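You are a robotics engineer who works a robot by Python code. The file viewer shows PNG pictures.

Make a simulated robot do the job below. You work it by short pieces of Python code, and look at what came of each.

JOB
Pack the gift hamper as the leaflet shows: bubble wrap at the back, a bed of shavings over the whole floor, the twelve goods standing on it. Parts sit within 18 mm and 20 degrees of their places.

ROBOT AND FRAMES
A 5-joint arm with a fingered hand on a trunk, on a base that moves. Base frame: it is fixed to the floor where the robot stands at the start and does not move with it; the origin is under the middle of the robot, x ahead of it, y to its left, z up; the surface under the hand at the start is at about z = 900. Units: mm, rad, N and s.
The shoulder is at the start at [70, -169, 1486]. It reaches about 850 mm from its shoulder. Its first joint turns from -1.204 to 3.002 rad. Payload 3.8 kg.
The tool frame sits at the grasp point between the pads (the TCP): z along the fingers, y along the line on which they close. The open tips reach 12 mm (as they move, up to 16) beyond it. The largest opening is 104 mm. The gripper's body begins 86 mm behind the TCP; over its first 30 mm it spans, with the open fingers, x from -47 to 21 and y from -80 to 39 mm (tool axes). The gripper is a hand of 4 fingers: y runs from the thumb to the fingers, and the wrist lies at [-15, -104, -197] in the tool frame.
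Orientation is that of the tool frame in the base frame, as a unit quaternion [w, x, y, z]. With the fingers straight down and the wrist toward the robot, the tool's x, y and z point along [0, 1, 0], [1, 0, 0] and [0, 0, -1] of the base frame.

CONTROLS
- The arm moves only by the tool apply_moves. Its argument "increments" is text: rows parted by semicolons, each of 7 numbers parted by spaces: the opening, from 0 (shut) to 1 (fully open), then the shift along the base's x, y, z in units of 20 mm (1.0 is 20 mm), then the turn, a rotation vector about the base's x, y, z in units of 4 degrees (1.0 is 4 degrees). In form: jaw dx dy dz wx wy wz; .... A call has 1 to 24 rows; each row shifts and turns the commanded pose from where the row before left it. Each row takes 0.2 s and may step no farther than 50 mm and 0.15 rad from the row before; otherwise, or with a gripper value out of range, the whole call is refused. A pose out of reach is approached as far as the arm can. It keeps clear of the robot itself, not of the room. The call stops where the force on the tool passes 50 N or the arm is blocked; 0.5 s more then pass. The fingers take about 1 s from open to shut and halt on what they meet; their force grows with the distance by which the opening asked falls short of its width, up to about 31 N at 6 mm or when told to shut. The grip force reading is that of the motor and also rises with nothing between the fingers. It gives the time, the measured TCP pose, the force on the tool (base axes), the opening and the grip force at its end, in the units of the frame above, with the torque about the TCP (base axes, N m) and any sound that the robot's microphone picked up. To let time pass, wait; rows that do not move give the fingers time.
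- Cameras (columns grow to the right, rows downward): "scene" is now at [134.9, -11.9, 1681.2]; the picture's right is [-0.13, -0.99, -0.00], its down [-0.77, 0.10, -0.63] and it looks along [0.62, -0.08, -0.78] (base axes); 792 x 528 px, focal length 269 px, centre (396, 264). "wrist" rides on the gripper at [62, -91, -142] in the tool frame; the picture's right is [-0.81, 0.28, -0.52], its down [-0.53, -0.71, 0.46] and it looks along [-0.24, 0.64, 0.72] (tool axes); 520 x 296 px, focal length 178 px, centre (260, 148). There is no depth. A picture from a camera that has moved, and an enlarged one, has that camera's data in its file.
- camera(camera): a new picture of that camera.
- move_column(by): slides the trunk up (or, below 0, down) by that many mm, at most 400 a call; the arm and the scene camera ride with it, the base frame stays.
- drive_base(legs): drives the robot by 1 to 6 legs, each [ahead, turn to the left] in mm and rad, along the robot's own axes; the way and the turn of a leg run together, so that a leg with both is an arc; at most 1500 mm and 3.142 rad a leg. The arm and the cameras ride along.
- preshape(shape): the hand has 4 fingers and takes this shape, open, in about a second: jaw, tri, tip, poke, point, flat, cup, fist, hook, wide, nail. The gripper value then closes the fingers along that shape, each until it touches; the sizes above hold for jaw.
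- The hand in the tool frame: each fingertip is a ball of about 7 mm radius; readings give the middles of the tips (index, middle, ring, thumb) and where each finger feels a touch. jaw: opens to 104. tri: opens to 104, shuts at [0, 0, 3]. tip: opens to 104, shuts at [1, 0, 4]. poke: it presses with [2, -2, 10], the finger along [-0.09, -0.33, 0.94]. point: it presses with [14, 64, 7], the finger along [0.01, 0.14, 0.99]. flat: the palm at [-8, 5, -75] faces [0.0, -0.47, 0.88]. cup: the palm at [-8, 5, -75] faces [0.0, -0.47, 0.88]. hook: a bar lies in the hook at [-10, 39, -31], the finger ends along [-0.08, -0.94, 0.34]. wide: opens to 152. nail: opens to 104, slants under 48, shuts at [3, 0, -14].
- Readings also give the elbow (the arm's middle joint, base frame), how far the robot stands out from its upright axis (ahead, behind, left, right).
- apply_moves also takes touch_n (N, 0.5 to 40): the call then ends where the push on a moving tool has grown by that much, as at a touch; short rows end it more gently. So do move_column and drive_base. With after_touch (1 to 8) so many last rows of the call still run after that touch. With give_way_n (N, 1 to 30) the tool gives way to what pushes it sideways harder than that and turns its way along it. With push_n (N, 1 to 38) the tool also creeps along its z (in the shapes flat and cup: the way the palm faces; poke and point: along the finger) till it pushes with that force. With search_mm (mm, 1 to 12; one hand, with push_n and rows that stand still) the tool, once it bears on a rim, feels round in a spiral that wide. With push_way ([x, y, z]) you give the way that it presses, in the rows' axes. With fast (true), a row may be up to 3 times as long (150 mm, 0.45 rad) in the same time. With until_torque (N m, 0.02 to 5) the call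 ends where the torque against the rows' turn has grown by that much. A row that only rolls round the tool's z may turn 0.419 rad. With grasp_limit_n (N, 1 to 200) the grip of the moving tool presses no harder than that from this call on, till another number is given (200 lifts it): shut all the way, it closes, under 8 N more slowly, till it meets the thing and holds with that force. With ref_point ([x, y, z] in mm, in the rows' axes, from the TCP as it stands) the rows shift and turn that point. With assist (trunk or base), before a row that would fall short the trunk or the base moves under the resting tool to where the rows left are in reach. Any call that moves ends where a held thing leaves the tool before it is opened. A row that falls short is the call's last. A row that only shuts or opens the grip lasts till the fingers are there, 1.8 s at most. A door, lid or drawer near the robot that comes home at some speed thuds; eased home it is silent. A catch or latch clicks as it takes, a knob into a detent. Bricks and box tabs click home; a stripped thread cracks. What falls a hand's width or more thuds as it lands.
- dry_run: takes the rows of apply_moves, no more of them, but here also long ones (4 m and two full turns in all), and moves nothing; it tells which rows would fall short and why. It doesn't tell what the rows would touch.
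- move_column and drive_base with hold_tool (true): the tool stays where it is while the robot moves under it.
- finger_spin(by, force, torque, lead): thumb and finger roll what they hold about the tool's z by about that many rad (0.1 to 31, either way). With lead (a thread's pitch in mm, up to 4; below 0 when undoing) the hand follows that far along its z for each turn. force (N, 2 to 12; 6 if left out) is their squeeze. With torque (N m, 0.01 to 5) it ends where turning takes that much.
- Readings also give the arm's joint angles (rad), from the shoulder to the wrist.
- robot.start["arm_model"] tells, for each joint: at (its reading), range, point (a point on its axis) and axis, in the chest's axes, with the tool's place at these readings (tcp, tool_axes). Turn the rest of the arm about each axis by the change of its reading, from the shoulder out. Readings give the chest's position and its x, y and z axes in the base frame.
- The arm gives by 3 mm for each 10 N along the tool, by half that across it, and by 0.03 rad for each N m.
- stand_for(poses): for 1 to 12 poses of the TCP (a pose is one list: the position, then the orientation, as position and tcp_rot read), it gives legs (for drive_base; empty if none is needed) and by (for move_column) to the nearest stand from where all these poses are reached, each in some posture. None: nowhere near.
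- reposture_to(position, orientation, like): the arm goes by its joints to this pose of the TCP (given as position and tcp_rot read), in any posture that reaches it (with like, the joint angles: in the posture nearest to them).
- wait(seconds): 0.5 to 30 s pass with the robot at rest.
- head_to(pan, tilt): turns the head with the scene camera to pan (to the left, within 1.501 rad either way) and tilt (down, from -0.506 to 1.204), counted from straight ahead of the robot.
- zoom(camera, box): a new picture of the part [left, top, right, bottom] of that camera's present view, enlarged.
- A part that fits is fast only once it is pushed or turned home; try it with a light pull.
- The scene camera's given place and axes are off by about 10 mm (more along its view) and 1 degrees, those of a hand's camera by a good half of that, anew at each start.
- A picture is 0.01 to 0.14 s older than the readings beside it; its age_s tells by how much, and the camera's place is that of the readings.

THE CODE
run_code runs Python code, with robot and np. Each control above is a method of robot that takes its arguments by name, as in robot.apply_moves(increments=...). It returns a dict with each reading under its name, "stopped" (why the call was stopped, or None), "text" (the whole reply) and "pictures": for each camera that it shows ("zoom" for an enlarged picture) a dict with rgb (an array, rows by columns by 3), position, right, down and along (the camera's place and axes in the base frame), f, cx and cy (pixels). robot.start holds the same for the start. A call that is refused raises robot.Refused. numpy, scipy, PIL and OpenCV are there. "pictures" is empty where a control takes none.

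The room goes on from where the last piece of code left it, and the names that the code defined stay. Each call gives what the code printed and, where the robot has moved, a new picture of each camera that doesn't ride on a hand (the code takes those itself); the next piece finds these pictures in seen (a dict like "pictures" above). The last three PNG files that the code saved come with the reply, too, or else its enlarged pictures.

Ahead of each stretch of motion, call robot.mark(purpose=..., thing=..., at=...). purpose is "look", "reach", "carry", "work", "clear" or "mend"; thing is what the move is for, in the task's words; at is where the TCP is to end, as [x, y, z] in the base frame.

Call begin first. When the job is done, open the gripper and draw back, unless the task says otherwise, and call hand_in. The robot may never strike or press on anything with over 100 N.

Request:
begin()

```text
The code runs in /workdir/runs/start0.
time_s: 0.0
position: [407.9, -643.6, 1129.8]
tcp_rot: [0.0, 0.707, 0.708, 0.001]
force: [-0.1, 1.0, 0.1]
torque: [-0.01, 0.01, 0.01]
finger_gap: 103.4
finger_force: 0.1
shape: jaw
fingertips: [[6.1, 57.0, 3.1], [-10.8, 59.5, 4.6], [-28.4, 58.5, -0.6], [0.1, -58.9, 2.1]]
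joint angles: [-0.925, 1.756, 0.0, 1.091, 0.0, 0.48, 1.756]
elbow: [138.0, -505.2, 1498.8]
trunk travel left (down, up): [-938.0, 2.0]
robot x, y, heading: [1.2, -0.9, -0.002]
stands out: [484.0, 272.0, 309.0, 707.0]
chest position: [0.1, 0.2, 1486.4]
chest axes: [[1.0, 0.0, 0.0], [0.0, 1.0, 0.0003], [0.0, -0.0003, 1.0]]
head pan, tilt: [-0.134, 0.89]
at 0 s; pictures: scene
```

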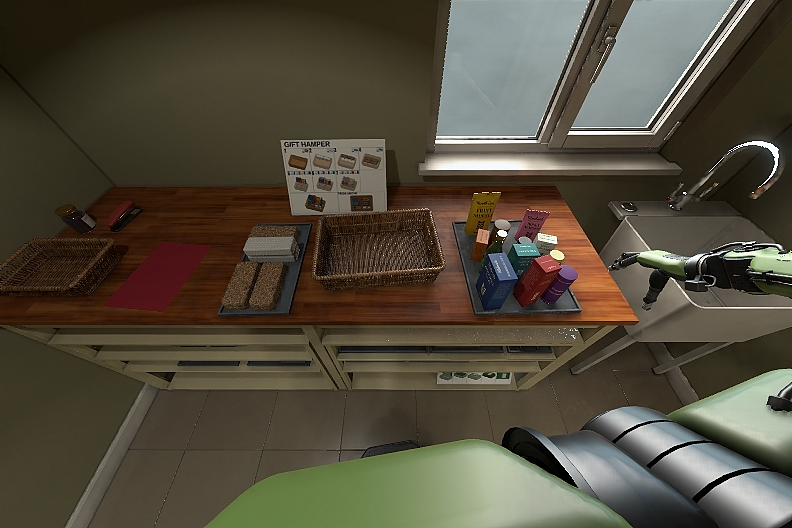

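```python
import numpy as np, os
from PIL import Image
print(robot.start.keys())
print(robot.start['arm_model'])
def save(p,name,scale=1):
    im=Image.fromarray(np.asarray(p['rgb']).astype(np.uint8))
    if scale!=1: im=im.resize((int(im.width*scale),int(im.height*scale)),Image.LANCZOS)
    im.save(name)
def zoom(box,name,cam='scene'):
    r=robot.zoom(camera=cam,box=box)
    p=r['pictures']['zoom']
    save(p,name)
    print(name,p['rgb'].shape,{k:v for k,v in p.items() if k!='rgb'})
    return p
z1=zoom([272,132,404,220],'z1.png')
z2=zoom([440,180,600,320],'z2.png')
z3=zoom([200,200,460,330],'z3.png')
```

```text
dict_keys(['stopped', 'text', 'time_s', 'position', 'tcp_rot', 'force', 'torque', 'finger_gap', 'finger_force', 'shape', 'fingertips', 'joint angles', 'elbow', 'trunk travel left (down, up)', 'robot x, y, heading', 'stands out', 'chest position', 'chest axes', 'head pan, tilt', 'pictures', 'arm_model'])
{'at': [-0.92502, 1.7558, 0.0, 1.09118, 0.0, 0.47962, 1.7558], 'range': [[-1.15192, 2.96706], [-0.40143, 2.56563], [0.0, 0.0], [0.03491, 2.51327], [0.0, 0.0], [-2.00713, 2.00713], [-3.00197, 3.00197]], 'point': [[69.9, -99.9, 0.1], [69.9, -169.1, 0.1], [84.9, -269.2, 11.4], [137.7, -502.8, 14.2], [187.9, -569.8, -31.6], [303.9, -657.3, -158.3], [337.0, -657.3, -202.2]], 'axis': [[0.0, -1.0, 0.0003], [-0.6018, 0.0003, 0.7986], [0.0, 0.0, 0.0], [0.785, 0.1842, 0.5915], [0.0, 0.0, 0.0], [0.785, 0.1842, 0.5915], [0.6018, -0.0002, -0.7986]], 'slides': [False, False, False, False, False, False, False], 'tcp': [408.3, -642.3, -355.6], 'tool_axes': [[-0.0001, 1.0, -0.0003], [1.0, 0.0001, 0.0], [0.0, -0.0003, -1.0]]}
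z1.png (528, 792, 3) {'position': array([ 134.9,  -11.9, 1681.2]), 'right': array([-1.339e-01, -9.910e-01, -3.000e-04]), 'down': array([-0.7701,  0.1042, -0.6294]), 'along': array([ 0.6238, -0.084 , -0.7771]), 'f': 1612.3, 'cx': 744.0, 'cy': 792.0, 'age_s': 0.052}
z2.png (528, 792, 3) {'position': array([ 134.9,  -11.9, 1681.2]), 'right': array([-1.339e-01, -9.910e-01, -3.000e-04]), 'down': array([-0.7701,  0.1042, -0.6294]), 'along': array([ 0.6238, -0.084 , -0.7771]), 'f': 1013.5, 'cx': -71.7, 'cy': 316.8, 'age_s': 0.052}
z3.png (528, 792, 3) {'position': array([ 134.9,  -11.9, 1681.2]), 'right': array([-1.339e-01, -9.910e-01, -3.000e-04]), 'down': array([-0.7701,  0.1042, -0.6294]), 'along': array([ 0.6238, -0.084 , -0.7771]), 'f': 818.6, 'cx': 597.0, 'cy': 261.0, 'age_s': 0.052}
at 0 s; pictures: z1.png, z2.png, z3.png
```

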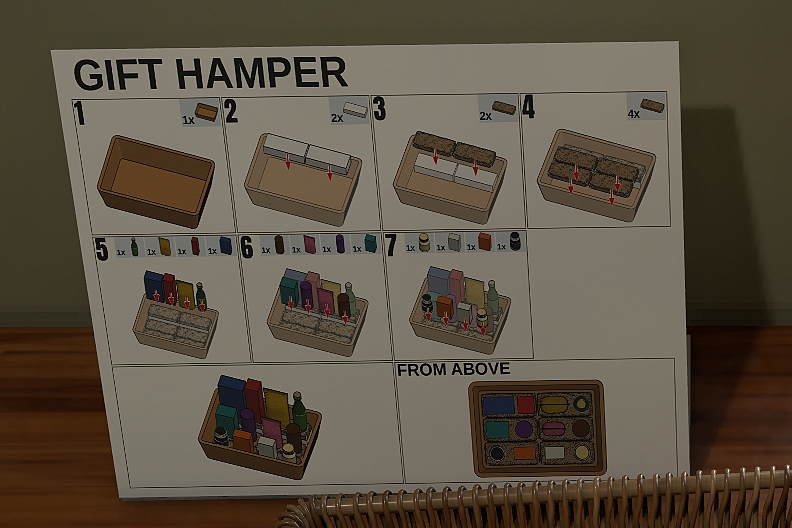

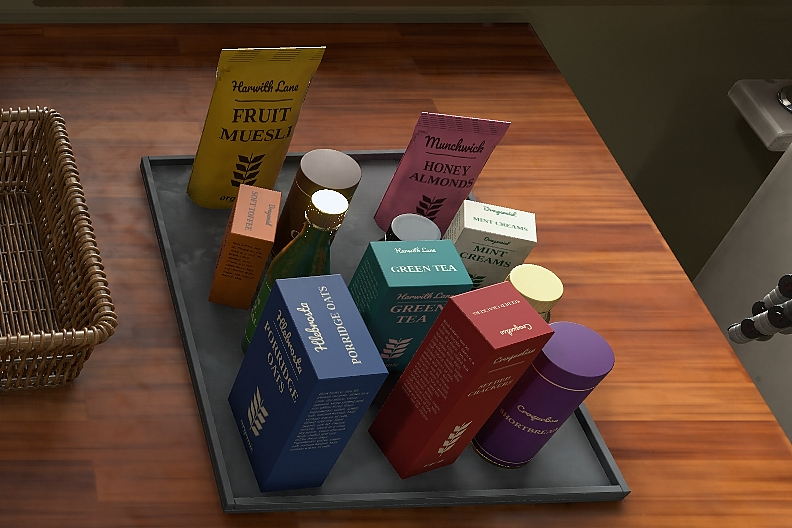

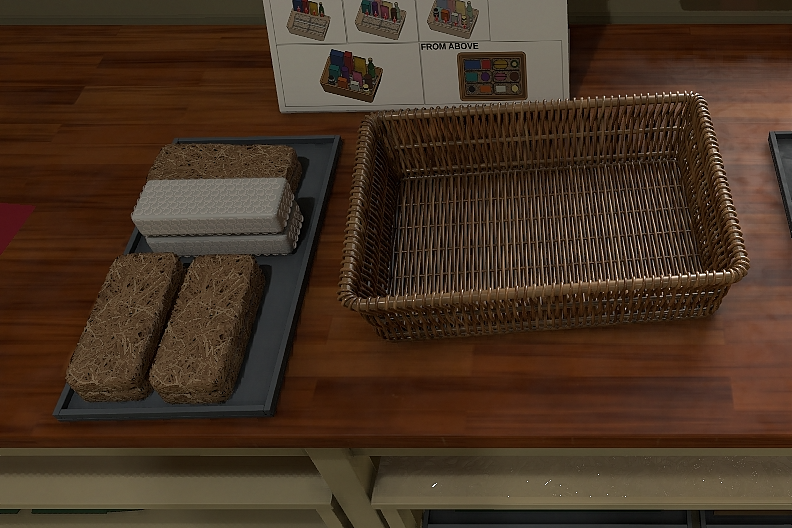

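```python
def big(p,box,name,s=3,gain=1.8):
    a=np.clip(np.asarray(p['rgb']).astype(float)*gain,0,255).astype(np.uint8)
    im=Image.fromarray(a).crop(box)
    im=im.resize((int(im.width*s),int(im.height*s)),Image.LANCZOS); im.save(name)
za=zoom([346,190,380,214],'za.png')
big(z1,(70,90,680,240),'b1.png',2.5)
big(z1,(85,230,545,365),'b2.png',3.2)
big(za,(0,0,792,528),'za.png',1.3)
```

```text
za.png (528, 792, 3) {'position': array([ 134.9,  -11.9, 1681.2]), 'right': array([-1.339e-01, -9.910e-01, -3.000e-04]), 'down': array([-0.7701,  0.1042, -0.6294]), 'along': array([ 0.6238, -0.084 , -0.7771]), 'f': 4299.6, 'cx': 924.0, 'cy': 1256.0, 'age_s': 0.052}
at 0 s; pictures: b1.png, b2.png, za.png
```

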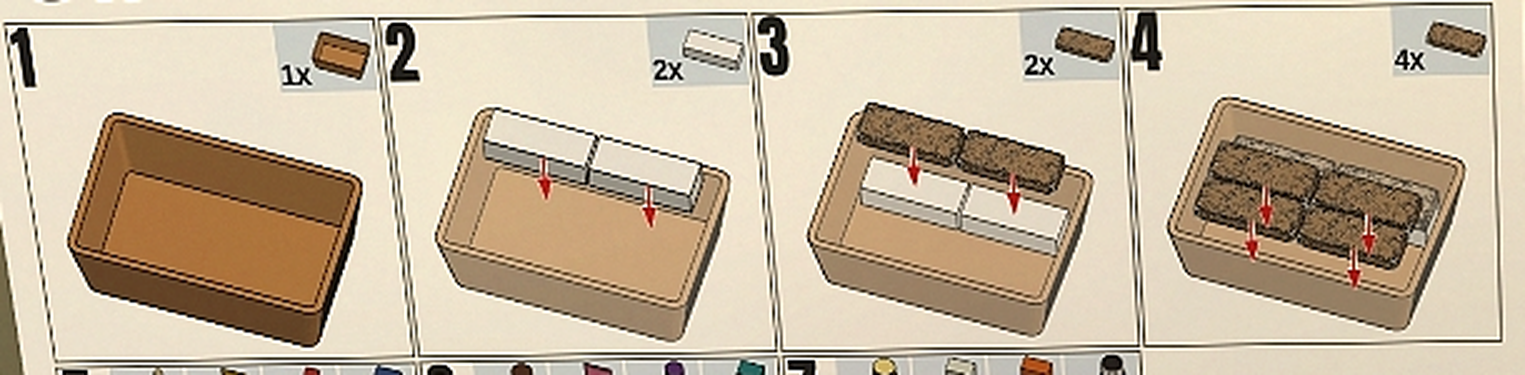

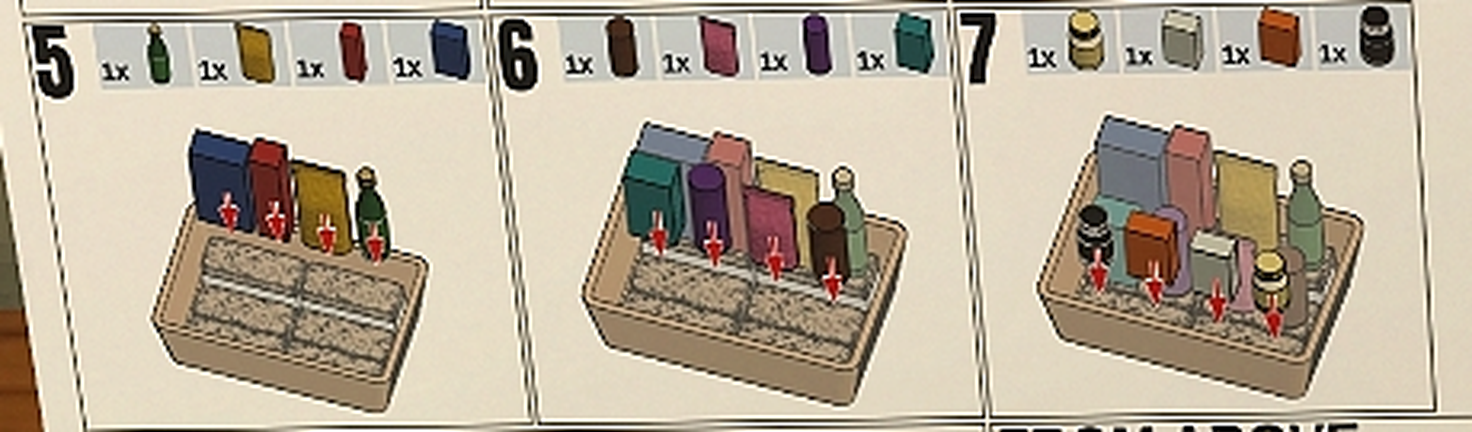

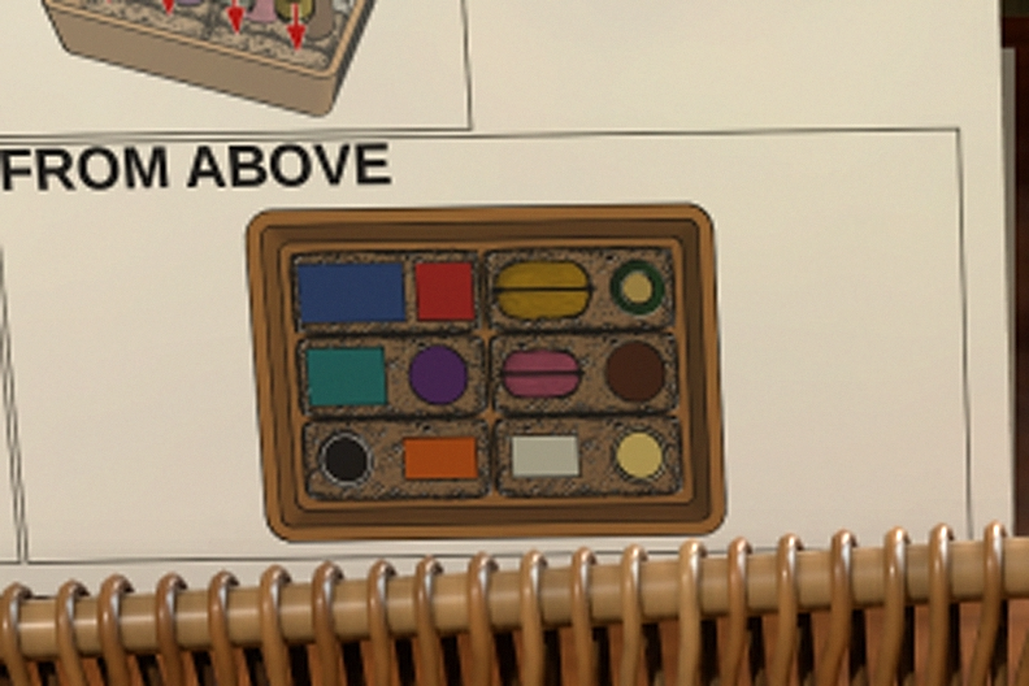

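```python
def ray(p,u,v):
    d=np.array(p['along'])+np.array(p['right'])*(u-p['cx'])/p['f']+np.array(p['down'])*(v-p['cy'])/p['f']
    return np.array(p['position'],float),d/np.linalg.norm(d)
def bp(p,u,v,z):
    o,d=ray(p,u,v); t=(z-o[2])/d[2]; return o+t*d
def proj(p,X):
    X=np.asarray(X,float)-np.array(p['position'])
    w=X@np.array(p['along'])
    return np.stack([p['cx']+p['f']*(X@np.array(p['right']))/w,p['cy']+p['f']*(X@np.array(p['down']))/w],-1)
np.set_printoptions(precision=1,suppress=True,linewidth=160)
zt=zoom([190,218,340,322],'zt.png')
zb=zoom([305,198,455,298],'zb.png')
big(zt,(0,0,792,528),'zt.png',1.8,1.6)
big(zb,(0,0,792,528),'zb.png',1.8,1.6)
S0=robot.start['pictures']['scene']
big(S0,(0,0,792,528),'s0.png',2,1.6)
```

```text
zt.png (528, 792, 3) {'position': array([ 134.9,  -11.9, 1681.2]), 'right': array([-0.1, -1. , -0. ]), 'down': array([-0.8,  0.1, -0.6]), 'along': array([ 0.6, -0.1, -0.8]), 'f': 1364.3, 'cx': 1061.1, 'cy': 233.5, 'age_s': 0.052}
zb.png (528, 792, 3) {'position': array([ 134.9,  -11.9, 1681.2]), 'right': array([-0.1, -1. , -0. ]), 'down': array([-0.8,  0.1, -0.6]), 'along': array([ 0.6, -0.1, -0.8]), 'f': 1418.9, 'cx': 480.5, 'cy': 348.5, 'age_s': 0.052}
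at 0 s; pictures: zt.png, zb.png, s0.png
```

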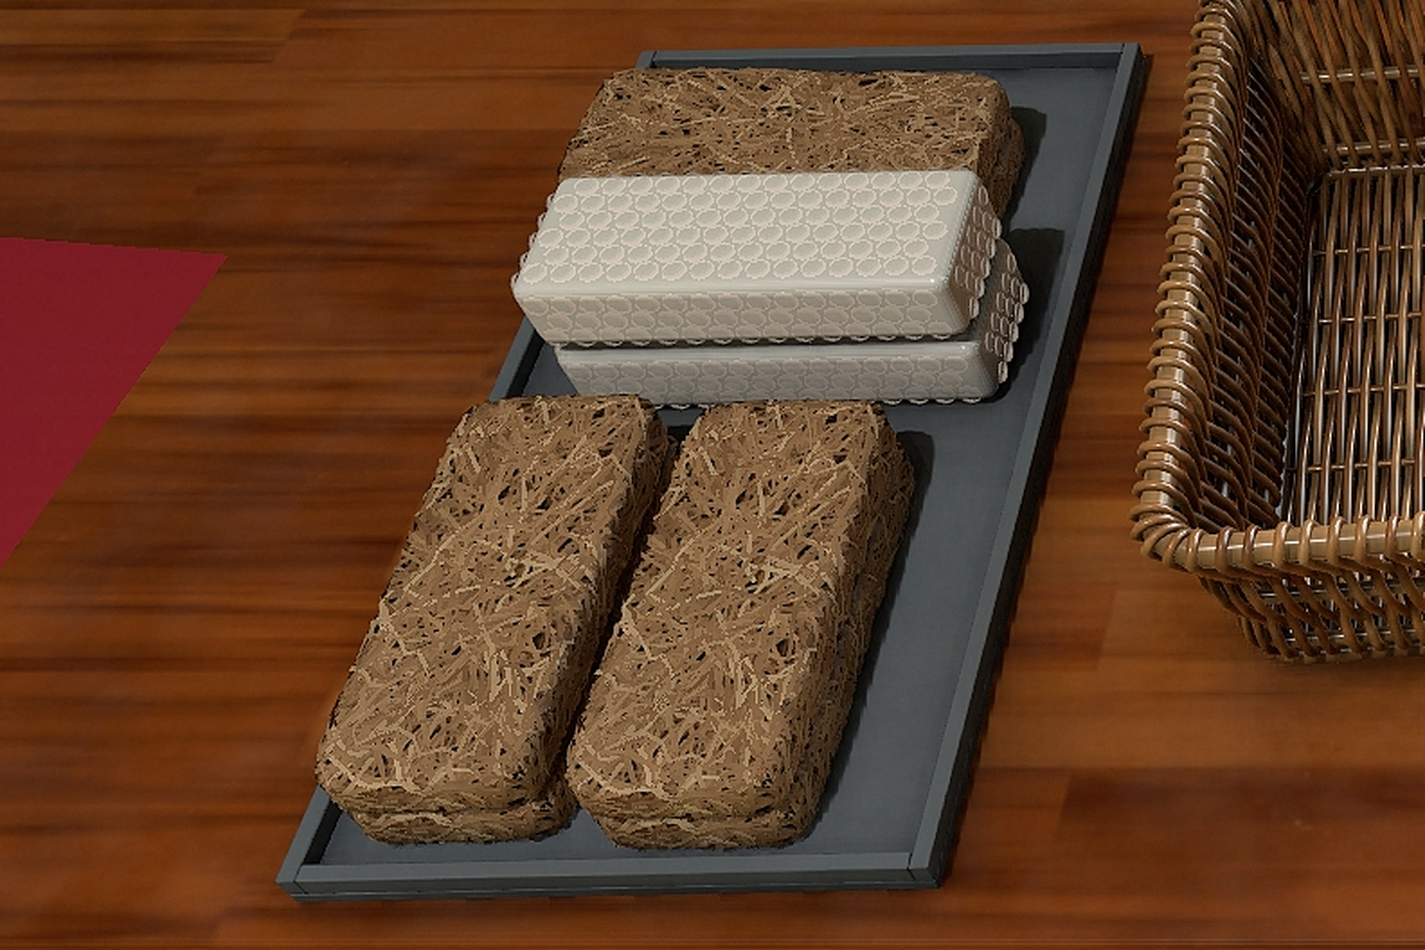

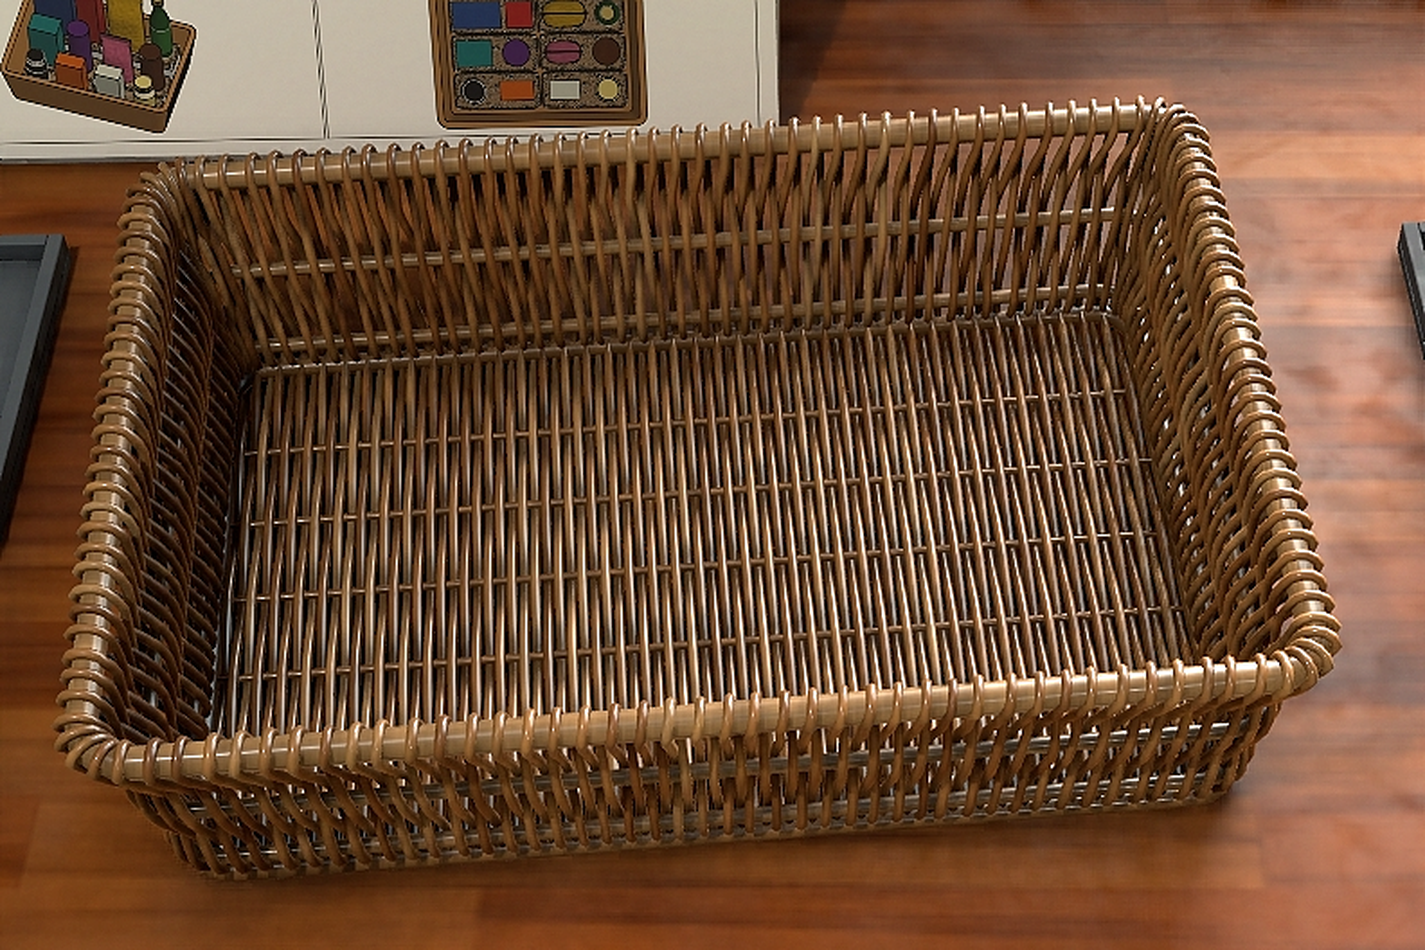

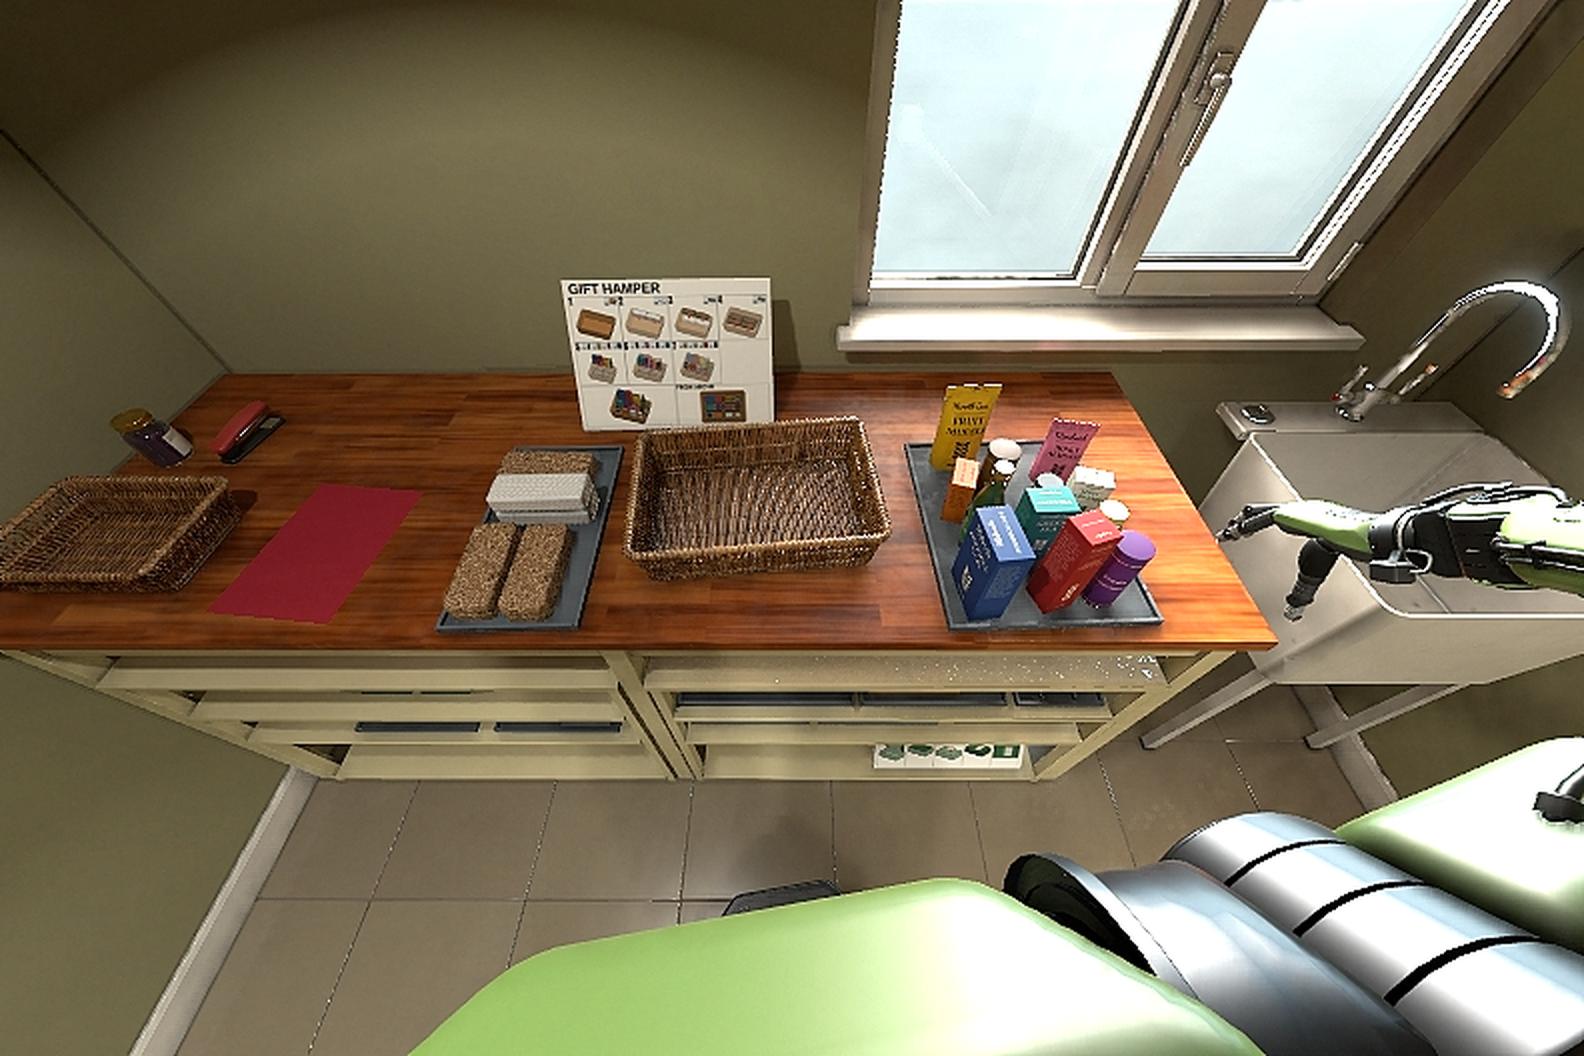

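```python
def B(p,pts,z,s=1):
    for u,v in pts: print((u,v),z,bp(p,u/s,v/s,z))
print('counter'); B(S0,[(1276,645),(1112,373),(230,375),(0,650),(600,648)],900,2)
print('tray L'); B(zt,[(297,900),(940,888),(1145,60)],900,1.8); B(zt,[(277,882),(935,870),(1140,43),(642,51)],912,1.8)
print('basket bottom outer'); B(zb,[(205,878),(1230,800)],900,1.8)
print('basket floor inner'); B(zb,[(250,372),(1120,315),(212,720),(1195,650)],906,1.8)
for z in (980,990,1000,1010):
    print('rim'); B(zb,[(160,178),(1180,112),(1320,665),(75,770)],z,1.8)
print('tray R'); B(z2,[(225,512),(630,497)],900); B(z2,[(141,157),(222,503),(630,488)],912)
print('leaflet'); B(z1,[(120,498)],900); B(S0,[(585,430),(775,425)],900,2)
for z in (950,965,980,990):
  print('bubble top',z); B(zt,[(560,177),(975,170),(945,283),(515,290)],z,1.8)
print('bubble bottom'); B(zt,[(600,405),(990,400)],904,1.8)
for z in (940,950,960):
  print('shav top',z); B(zt,[(470,400),(650,395),(530,800),(312,795),(700,403),(880,400),(785,800),(560,800),(610,72),(1000,75)],z,1.8)
print('shav bot'); B(zt,[(365,845),(565,840),(605,848),(810,845),(920,470)],904,1.8)
```

```text
counter
(1276, 645) 900 [ 421.6 -826.8  900. ]
(1112, 373) 900 [1139.6 -935.3  900. ]
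(230, 375) 900 [1420.  1194.3  900. ]
(0, 650) 900 [ 684.  1177.6  900. ]
(600, 648) 900 [560.3 237.8 900. ]
tray L
(297, 900) 900 [622.2 497.9 900. ]
(940, 888) 900 [596.6 273.2 900. ]
(1145, 60) 900 [1023.2  227.   900. ]
(277, 882) 912 [623. 499. 912.]
(935, 870) 912 [596.9 271.3 912. ]
(1140, 43) 912 [1021.5  226.3  912. ]
(642, 51) 912 [1046.7  452.6  912. ]
basket bottom outer
(205, 878) 900 [677.7 157.9 900. ]
(1230, 800) 900 [ 661.5 -220.2  900. ]
basket floor inner
(250, 372) 906 [930.6 144.6 906. ]
(1120, 315) 906 [ 915.  -228.6  906. ]
(212, 720) 906 [745.5 155.9 906. ]
(1195, 650) 906 [ 728.8 -221.   906. ]
rim
(160, 178) 980 [972.8 168.2 980. ]
(1180, 112) 980 [ 957.4 -257.   980. ]
(1320, 665) 980 [ 659.7 -242.9  980. ]
(75, 770) 980 [672.1 185.2 980. ]
rim
(160, 178) 990 [960.9 165.7 990. ]
(1180, 112) 990 [ 945.7 -253.5  990. ]
(1320, 665) 990 [ 652.2 -239.6  990. ]
(75, 770) 990 [664.4 182.4 990. ]
rim
(160, 178) 1000 [ 948.9  163.1 1000. ]
(1180, 112) 1000 [ 934. -250. 1000.]
(1320, 665) 1000 [ 644.7 -236.3 1000. ]
(75, 770) 1000 [ 656.7  179.6 1000. ]
rim
(160, 178) 1010 [ 937.   160.5 1010. ]
(1180, 112) 1010 [ 922.2 -246.5 1010. ]
(1320, 665) 1010 [ 637.2 -233.  1010. ]
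(75, 770) 1010 [ 649.1  176.8 1010. ]
tray R
(225, 512) 900 [ 514.3 -319.8  900. ]
(630, 497) 900 [ 481.2 -672.2  900. ]
(141, 157) 912 [ 948.6 -361.8  912. ]
(222, 503) 912 [ 517.  -315.2  912. ]
(630, 488) 912 [ 484. -667.  912.]
leaflet
(120, 498) 900 [1097.6  319.   900. ]
(585, 430) 900 [1097.3  316.9  900. ]
(775, 425) 900 [1057.9  -98.3  900. ]
bubble top 950
(560, 177) 950 [926.6 449.  950. ]
(975, 170) 950 [907.6 278.1 950. ]
(945, 283) 950 [844.1 283.4 950. ]
(515, 290) 950 [863.3 453.7 950. ]
bubble top 965
(560, 177) 965 [910.4 439.6 965. ]
(975, 170) 965 [891.7 272.1 965. ]
(945, 283) 965 [829.5 277.4 965. ]
(515, 290) 965 [848.4 444.1 965. ]
bubble top 980
(560, 177) 980 [894.1 430.1 980. ]
(975, 170) 980 [875.9 266.2 980. ]
(945, 283) 980 [815.  271.3 980. ]
(515, 290) 980 [833.4 434.6 980. ]
bubble top 990
(560, 177) 990 [883.3 423.8 990. ]
(975, 170) 990 [865.3 262.2 990. ]
(945, 283) 990 [805.3 267.3 990. ]
(515, 290) 990 [823.5 428.2 990. ]
bubble bottom
(600, 405) 904 [838.7 434.5 904. ]
(990, 400) 904 [820.  276.5 904. ]
shav top 940
(470, 400) 940 [815.6 464.7 940. ]
(650, 395) 940 [808.7 395.4 940. ]
(530, 800) 940 [626.6 402.7 940. ]
(312, 795) 940 [638.8 477.8 940. ]
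(700, 403) 940 [801.9 375.3 940. ]
(880, 400) 940 [794.  305.8 940. ]
(785, 800) 940 [614.8 315.4 940. ]
(560, 800) 940 [625.2 392.4 940. ]
(610, 72) 940 [1001.4  447.1  940. ]
(1000, 75) 940 [976.4 277.2 940. ]
shav top 950
(470, 400) 950 [806.4 458.3 950. ]
(650, 395) 950 [799.6 389.9 950. ]
(530, 800) 950 [620.  397.1 950. ]
(312, 795) 950 [632.  471.2 950. ]
(700, 403) 950 [792.9 370.1 950. ]
(880, 400) 950 [785.1 301.5 950. ]
(785, 800) 950 [608.3 311.  950. ]
(560, 800) 950 [618.6 387.  950. ]
(610, 72) 950 [989.7 440.9 950. ]
(1000, 75) 950 [965.1 273.3 950. ]
shav top 960
(470, 400) 960 [797.2 451.8 960. ]
(650, 395) 960 [790.6 384.4 960. ]
(530, 800) 960 [613.3 391.5 960. ]
(312, 795) 960 [625.2 464.6 960. ]
(700, 403) 960 [783.9 364.8 960. ]
(880, 400) 960 [776.3 297.2 960. ]
(785, 800) 960 [601.9 306.6 960. ]
(560, 800) 960 [612.  381.5 960. ]
(610, 72) 960 [978.  434.7 960. ]
(1000, 75) 960 [953.7 269.4 960. ]
shav bot
(365, 845) 904 [639.3 477.3 904. ]
(565, 840) 904 [631.8 406.9 904. ]
(605, 848) 904 [626.6 392.  904. ]
(810, 845) 904 [618.  319.7 904. ]
(920, 470) 904 [786.6 300.7 904. ]
at 0 s; pictures: none, as the robot has not moved
```

```python
from scipy.spatial.transform import Rotation as Rot
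from scipy.optimize import least_squares
AM=robot.start['arm_model']
Q0=np.array(AM['at']);PT=np.array(AM['point']);AX=np.array(AM['axis']);RG=np.array(AM['range'])
TCP0=np.array(AM['tcp']);TA0=np.array(AM['tool_axes']).T
J=[0,1,3,5,6]
def rodr(a,t):
    a=a/np.linalg.norm(a);K=np.array([[0,-a[2],a[1]],[a[2],0,-a[0]],[-a[1],a[0],0]])
    return np.eye(3)+np.sin(t)*K+(1-np.cos(t))*K@K
def fk(q5,full=False):
    R=np.eye(3);t=np.zeros(3);pts=[]
    for k,j in enumerate(J):
        pts.append(R@PT[j]+t)
        Rj=rodr(AX[j],q5[k]-Q0[j]); tj=PT[j]-Rj@PT[j]
        t=R@tj+t;R=R@Rj
    if full: return R@TCP0+t,R@TA0,pts
    return R@TCP0+t,R@TA0
np.set_printoptions(precision=3,suppress=True,linewidth=160)
print(fk(Q0[J],True))
print(fk(np.zeros(5),True))
w=robot.camera(camera='wrist'); W0=w['pictures']['wrist']; big(W0,(0,0,520,296),'w0.png',2.5,1.3)
print({k:v for k,v in W0.items() if k!='rgb'})
zh=zoom([595,215,792,335],'zh.png'); big(zh,(0,0,792,528),'zh.png',1.8,1.3)
print(bp(S0,390,443,200),bp(S0,390,443,300),bp(S0,390,443,100))
```

```text
(array([ 408.3, -642.3, -355.6]), array([[-0.,  1.,  0.],
       [ 1.,  0., -0.],
       [-0.,  0., -1.]]), [array([ 69.9, -99.9,   0.1]), array([  69.9, -169.1,    0.1]), array([ 137.7, -502.8,   14.2]), array([ 303.9, -657.3, -158.3]), array([ 337. , -657.3, -202.2])])
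(array([  34.579, -154.456, -843.313]), array([[ 0.   ,  0.799, -0.602],
       [ 1.   , -0.   , -0.   ],
       [-0.   , -0.602, -0.799]]), [array([ 69.9, -99.9,   0.1]), array([  69.917, -169.1  ,    0.108]), array([  99.561, -169.324, -339.41 ]), array([  69.922, -169.401, -622.907]), array([  69.935, -169.438, -677.887])])
{'position': array([ 317.7, -580.7, 1271.5]), 'right': array([ 0.275, -0.809,  0.52 ]), 'down': array([-0.712, -0.534, -0.455]), 'along': array([ 0.646, -0.245, -0.723]), 'f': 178.2, 'cx': 260.0, 'cy': 148.0, 'age_s': 0.043}
zh.png (528, 792, 3) {'position': array([ 134.9,  -11.9, 1681.2]), 'right': array([-0.134, -0.991, -0.   ]), 'down': array([-0.77 ,  0.104, -0.629]), 'along': array([ 0.624, -0.084, -0.777]), 'f': 1080.3, 'cx': -800.0, 'cy': 219.8, 'age_s': 0.052}
[275.757  -2.56  200.   ] [266.248  -3.191 300.   ] [285.267  -1.93  100.   ]
at 0 s; pictures: w0.png, zh.png
```

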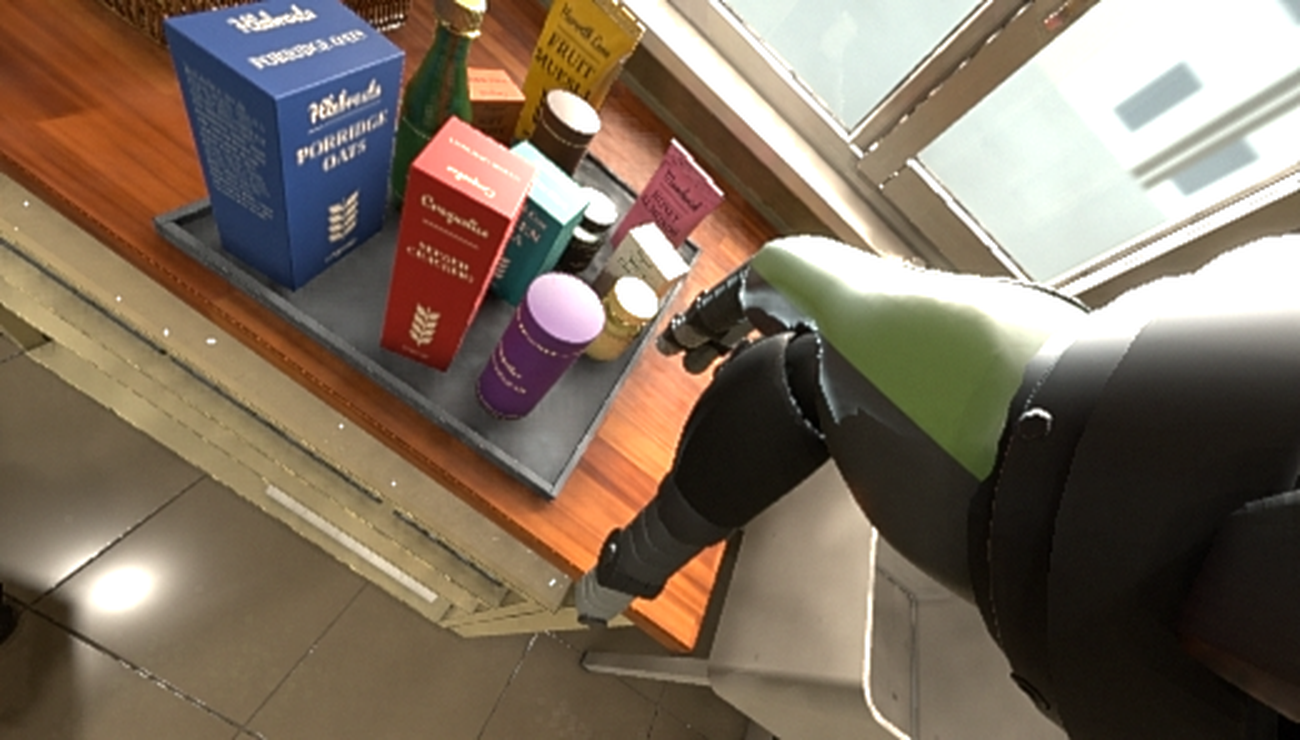

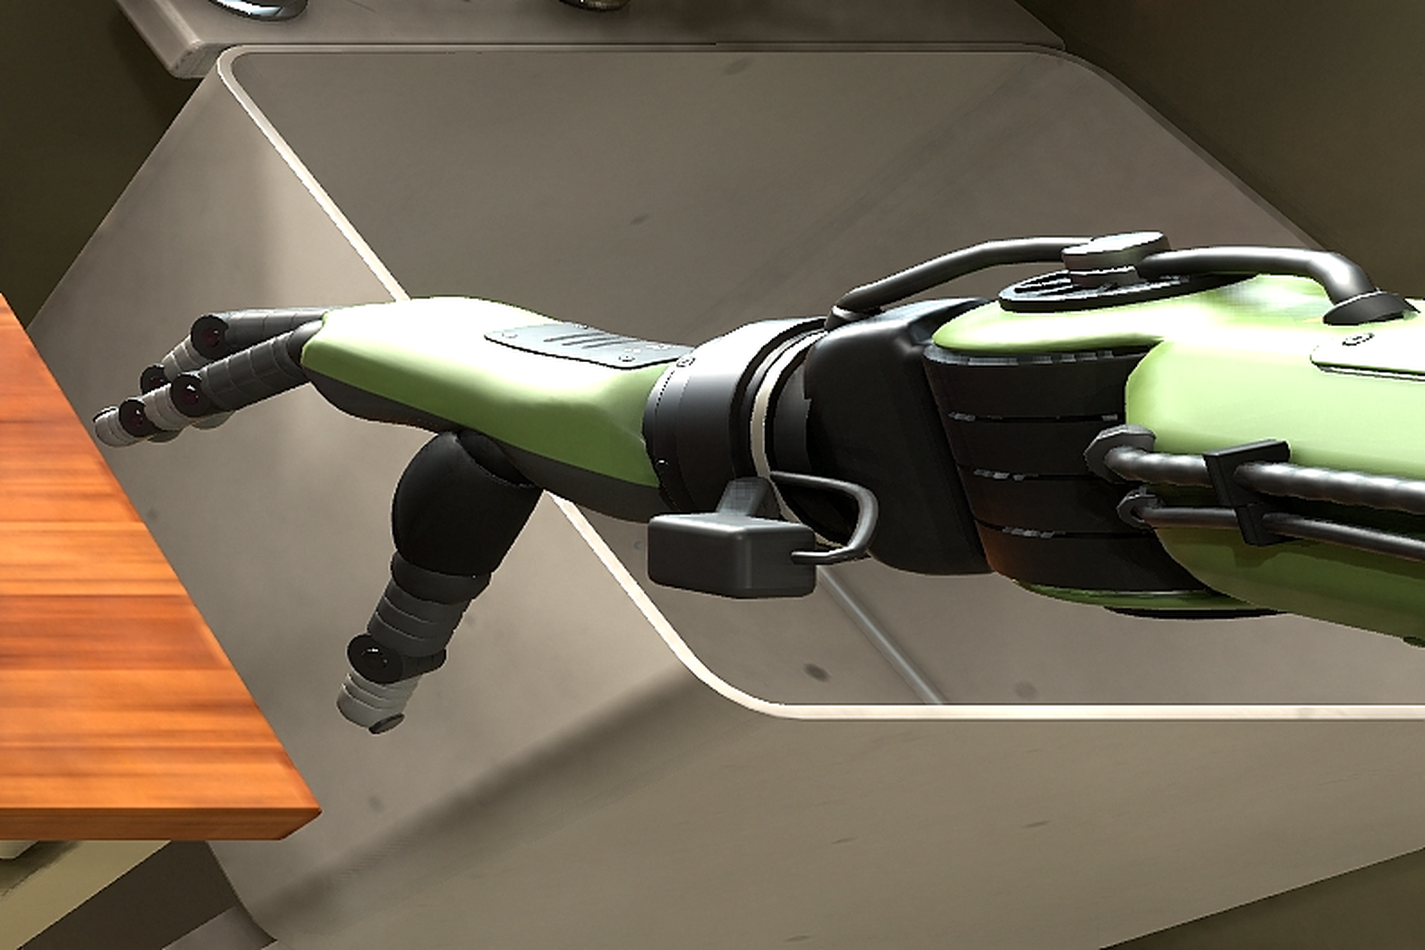

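```python
def Rdown(psi,lean=0,side=0):
    # psi: heading of tool y; lean>0: fingers tip toward +tool y ; side>0: toward +tool x
    ty=np.array([np.cos(psi),np.sin(psi),0]);tz=np.array([0,0,-1.]);tx=np.cross(ty,tz)
    R=np.stack([tx,ty,tz],1)
    return R@rodr(np.array([1.,0,0]),-lean)@rodr(np.array([0,1.,0]),side)
LO=RG[J,0];HI=RG[J,1]
def ik_xy(x,y,R,q0=None,n=8,rng=np.random.default_rng(0)):
    sols=[]
    def f(q):
        p,Rq=fk(q); return np.r_[(p[0]-x)/100,(p[1]-y)/100,Rot.from_matrix(Rq@R.T).as_rotvec()*3]
    inits=[Q0[J] if q0 is None else q0]+[LO+(HI-LO)*rng.random(5) for _ in range(n)]
    for qi in inits:
        s=least_squares(f,np.clip(qi,LO+1e-3,HI-1e-3),bounds=(LO,HI),max_nfev=60)
        if s.cost<1e-7 and not any(np.abs(s.x-a).max()<1e-2 for a in sols): sols.append(s.x)
    return sols
import time
t=time.time()
for psi in (0,30,60,90,-30):
    print('psi',psi)
    for y in (-600,-400,-200,0,200):
        row=[]
        for x in (350,450,550,650,750):
            s=ik_xy(x,y,Rdown(np.radians(psi)),n=3)
            row.append('%-18s'%(','.join('%d'%fk(q)[0][2] for q in s)))
        print(y,' '.join(row))
print(time.time()-t)
```

```text
psi 0
-600 -432               -347               -214                                                    
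-400 -438               -372               -307               -205                                 
-200                                                                                               
0                                                                                               
200                                                                                               
psi 30
-600 -383               -264,41                                                                    
-400 -439               -355               -217                                                    
-200                    -197                                                                       
0                    -478               -402                                                    
200                                                                                               
psi 60
-600 -313                                                                                          
-400 -420               -317,152                                                                   
-200 -305                                                                                          
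0                                                                                               
200                                                                                               
psi 90
-600                                                                                               
-400 -405               -274                                                                       
-200 -274,-25                                                                                      
0                                                                                               
200                                                                                               
psi -30
-600 -448               -396               71                                                      
-400 -416,-669                                                -546                                 
-200                                                                                               
0                                                                                               
200                                                                                               
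30.922890186309814
at 0 s; pictures: none, as the robot has not moved
```

```python
def dr(rows):
    s='; '.join(' '.join('%.4f'%x for x in r) for r in rows)
    r=robot.dry_run(increments=s); return r
r=dr([[1,0,0,-0.5,0,0,0]]*16); print(r.keys()); print(r['text'])
print(dr([[1,0,0,0.5,0,0,0]]*16)['text'])
print(dr([[1,0,0,0,0,0,0.5]]*16)['text'])
print(dr([[1,0,0,0,0,0,-0.5]]*16)['text'])
print(dr([[1,0.5,0,0,0,0,0]]*16)['text'])
print(dr([[1,0,0.5,0,0,0,0]]*24)['text'])
```

```text
dict_keys(['stopped', 'text', 'would fall short', 'fingertips at the last pose, as now bent (base frame)', 'pictures'])
would fall short: row 1, 2, 3, 4, 5, 6, 7, 8, 9, 10, 11, 12, 13, 14, 15, 16 (row 1: the arm can't take that pose from this posture; short by 8.0 mm and 0.0 rad; no clear posture reaches the last pose from here; with assist the robot looks for a place from which the rows are in reach)
fingertips at the last pose, as now bent (base frame): [[466.0, -637.0, 967.0], [467.0, -654.0, 966.0], [467.0, -671.0, 970.0], [349.0, -643.0, 968.0]]
would fall short: row 1, 2, 3, 4, 5, 6, 7, 8, 9, 10, 11, 12, 13, 14, 15, 16 (row 1: the arm can't take that pose from this posture; short by 8.0 mm and 0.0 rad; no clear posture reaches the last pose from here; with assist the robot looks for a place from which the rows are in reach)
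fingertips at the last pose, as now bent (base frame): [[466.0, -637.0, 1287.0], [467.0, -654.0, 1286.0], [467.0, -671.0, 1290.0], [349.0, -643.0, 1288.0]]
every row is in reach
fingertips at the last pose, as now bent (base frame): [[454.0, -607.0, 1127.0], [464.0, -621.0, 1126.0], [473.0, -635.0, 1130.0], [358.0, -674.0, 1128.0]]
every row is in reach
fingertips at the last pose, as now bent (base frame): [[461.0, -668.0, 1127.0], [453.0, -683.0, 1126.0], [444.0, -698.0, 1130.0], [358.0, -611.0, 1128.0]]
would fall short: row 1, 2, 3, 4, 5, 6, 7, 8, 9, 10, 11, 12, 13, 14, 15, 16 (row 1: the arm can't take that pose from this posture; short by 8.0 mm and 0.0 rad; no clear posture reaches the last pose from here; with assist the robot looks for a place from which the rows are in reach)
fingertips at the last pose, as now bent (base frame): [[626.0, -637.0, 1127.0], [627.0, -654.0, 1126.0], [627.0, -671.0, 1130.0], [509.0, -643.0, 1128.0]]
would fall short: row 1, 2, 3, 4, 5, 6, 7, 8, 9, 10, 11, 12, 13, 14, 15, 16, 17, 18, 19, 20, 21, 22, 23, 24 (row 1: the arm can't take that pose from this posture; short by 8.0 mm and 0.0 rad; no clear posture reaches the last pose from here; with assist the robot looks for a place from which the rows are in reach)
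fingertips at the last pose, as now bent (base frame): [[466.0, -397.0, 1127.0], [467.0, -414.0, 1126.0], [467.0, -431.0, 1130.0], [349.0, -403.0, 1128.0]]
at 0 s; pictures: scene
```

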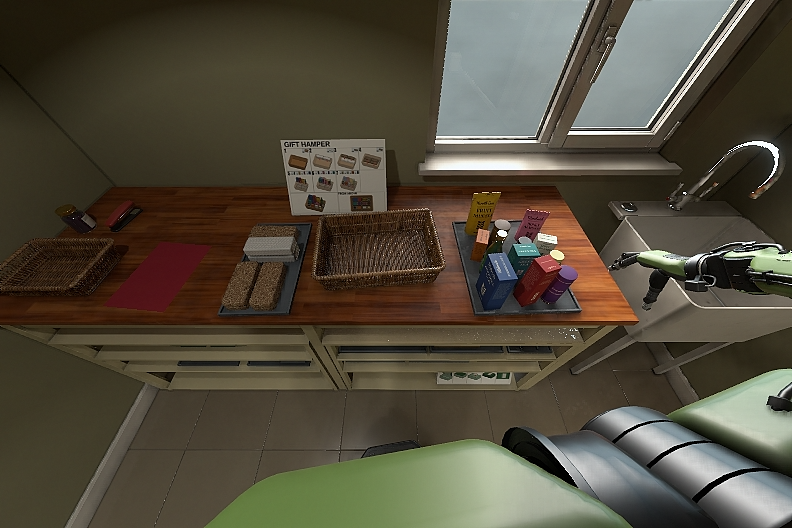

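```python
def rows_from_poses(P,Rs,p0,R0,jaw):
    rows=[]
    jaws=jaw if hasattr(jaw,'__len__') else [jaw]*len(P)
    for p,R,j in zip(P,Rs,jaws):
        w=Rot.from_matrix(R@R0.T).as_rotvec()
        rows.append([j,*((np.array(p)-p0)/20),*(w/np.radians(4))]); p0=np.array(p);R0=R
    return rows
q=Q0[J].copy(); p0,R0=fk(q)
def T(r): print(r['text'].split('\nfingertips')[0])
for dq in ([0,0,0.03,-0.03,0],[0,-0.03,0,0,0],[0.03,0,0,0,0],[0,0,0,0.03,0],[0,0,0,0,0.03]):
    L=[fk(q+np.array(dq)*k) for k in range(1,13)]
    print(dq,L[0][0]-p0); T(dr(rows_from_poses([l[0] for l in L],[l[1] for l in L],p0,R0,1)))
for d in (1,2,4,6,10,20,40):
    print(d); T(dr([[1,0,0,-d/20,0,0,0]]))
T(dr([[1,0,0,0,0,0,0]]))
T(dr([[1,0,0,0,0.5,0,0]]*16))
T(dr([[1,0,0,0,0,0.5,0]]*16))
T(dr([[1,0,0,0,0,0,1]]*24))
T(dr([[1,0,0,0,0,0,-1]]*24))
```

```text
[0, 0, 0.03, -0.03, 0] [ 1.713  7.08  -4.479]
every row is in reach
[0, -0.03, 0, 0, 0] [-11.353  -1.473  -8.554]
every row is in reach
[0.03, 0, 0, 0, 0] [10.522  0.003 10.311]
every row is in reach
[0, 0, 0, 0.03, 0] [-1.415  6.489 -0.143]
every row is in reach
[0, 0, 0, 0, 0.03] [0.373 1.054 0.281]
every row is in reach
1
every row is in reach
2
every row is in reach
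4
every row is in reach
6
would fall short: row 1 (row 1: the arm can't take that pose from this posture; short by 4.0 mm and 0.0 rad; no clear posture reaches the last pose from here; with assist the robot looks for a place from which the rows are in reach)
10
would fall short: row 1 (row 1: the arm can't take that pose from this posture; short by 8.0 mm and 0.0 rad; no clear posture reaches the last pose from here; it does with the tool turned by [0.0, -0.262, 0.0] rad about the base axes; with assist the robot looks for a place from which the rows are in reach)
20
would fall short: row 1 (row 1: the arm can't take that pose from this posture; short by 18.0 mm and 0.0 rad; no clear posture reaches the last pose from here; with assist the robot looks for a place from which the rows are in reach)
40
would fall short: row 1 (row 1: the arm can't take that pose from this posture; short by 38.0 mm and 0.0 rad; no clear posture reaches the last pose from here; it does with the tool turned by [-0.192, 0.192, 0.0] rad about the base axes; with assist the robot looks for a place from which the rows are in reach)
every row is in reach
every row is in reach
would fall short: row 9, 11, 13, 15 (row 9: joint 1 at its end (1 is at the shoulder); short by 1.0 mm and 0.07 rad; no clear posture reaches the last pose from here; it does with the tool turned by [0.0, -0.524, 0.0] rad about the base axes; with assist the robot looks for a place from which the rows are in reach)
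would fall short: row 1, 2, 3, 4, 5, 6, 7, 8, 9, 10, 11, 12, 13, 14, 15, 16, 17, 18, 19, 20, 21, 22, 23, 24 (row 1: the arm can't take that pose from this posture; short by 1.0 mm and 0.052 rad; no clear posture reaches the last pose from here; with assist the robot looks for a place from which the rows are in reach)
would fall short: row 1, 2, 3, 7, 8, 16, 21, 22, 23, 24 (row 1: the arm can't take that pose from this posture; short by 1.0 mm and 0.052 rad; no clear posture reaches the last pose from here; it does with the tool turned by [-0.262, 0.035, 0.0] rad about the base axes; with assist the robot looks for a place from which the rows are in reach)
at 0 s; pictures: scene
```

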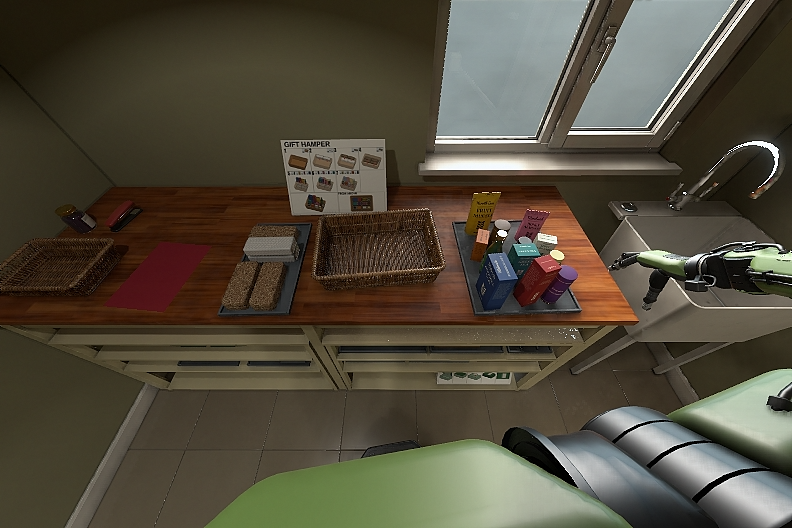

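```python
zg=zoom([455,183,587,271],'zg.png'); big(zg,(0,0,792,528),'zg.png',2,1.5)
zg2=zoom([462,232,594,320],'zg2.png'); big(zg2,(0,0,792,528),'zg2.png',2,1.5)
zw=zoom([50,0,330,205],'zw.png','wrist'); big(zw,(0,0,zw['rgb'].shape[1],zw['rgb'].shape[0]),'zw.png',3,1.2)
```

```text
zg.png (528, 792, 3) {'position': array([ 134.9,  -11.9, 1681.2]), 'right': array([-0.134, -0.991, -0.   ]), 'down': array([-0.77 ,  0.104, -0.629]), 'along': array([ 0.624, -0.084, -0.777]), 'f': 1612.3, 'cx': -354.0, 'cy': 486.0, 'age_s': 0.052}
zg2.png (528, 792, 3) {'position': array([ 134.9,  -11.9, 1681.2]), 'right': array([-0.134, -0.991, -0.   ]), 'down': array([-0.77 ,  0.104, -0.629]), 'along': array([ 0.624, -0.084, -0.777]), 'f': 1612.3, 'cx': -396.0, 'cy': 192.0, 'age_s': 0.052}
zw.png (296, 520, 3) {'position': array([ 317.7, -580.7, 1271.5]), 'right': array([ 0.275, -0.809,  0.52 ]), 'down': array([-0.712, -0.534, -0.455]), 'along': array([ 0.646, -0.245, -0.723]), 'f': 257.4, 'cx': 361.1, 'cy': 213.7, 'age_s': 0.043}
at 0 s; pictures: zg.png, zg2.png, zw.png
```

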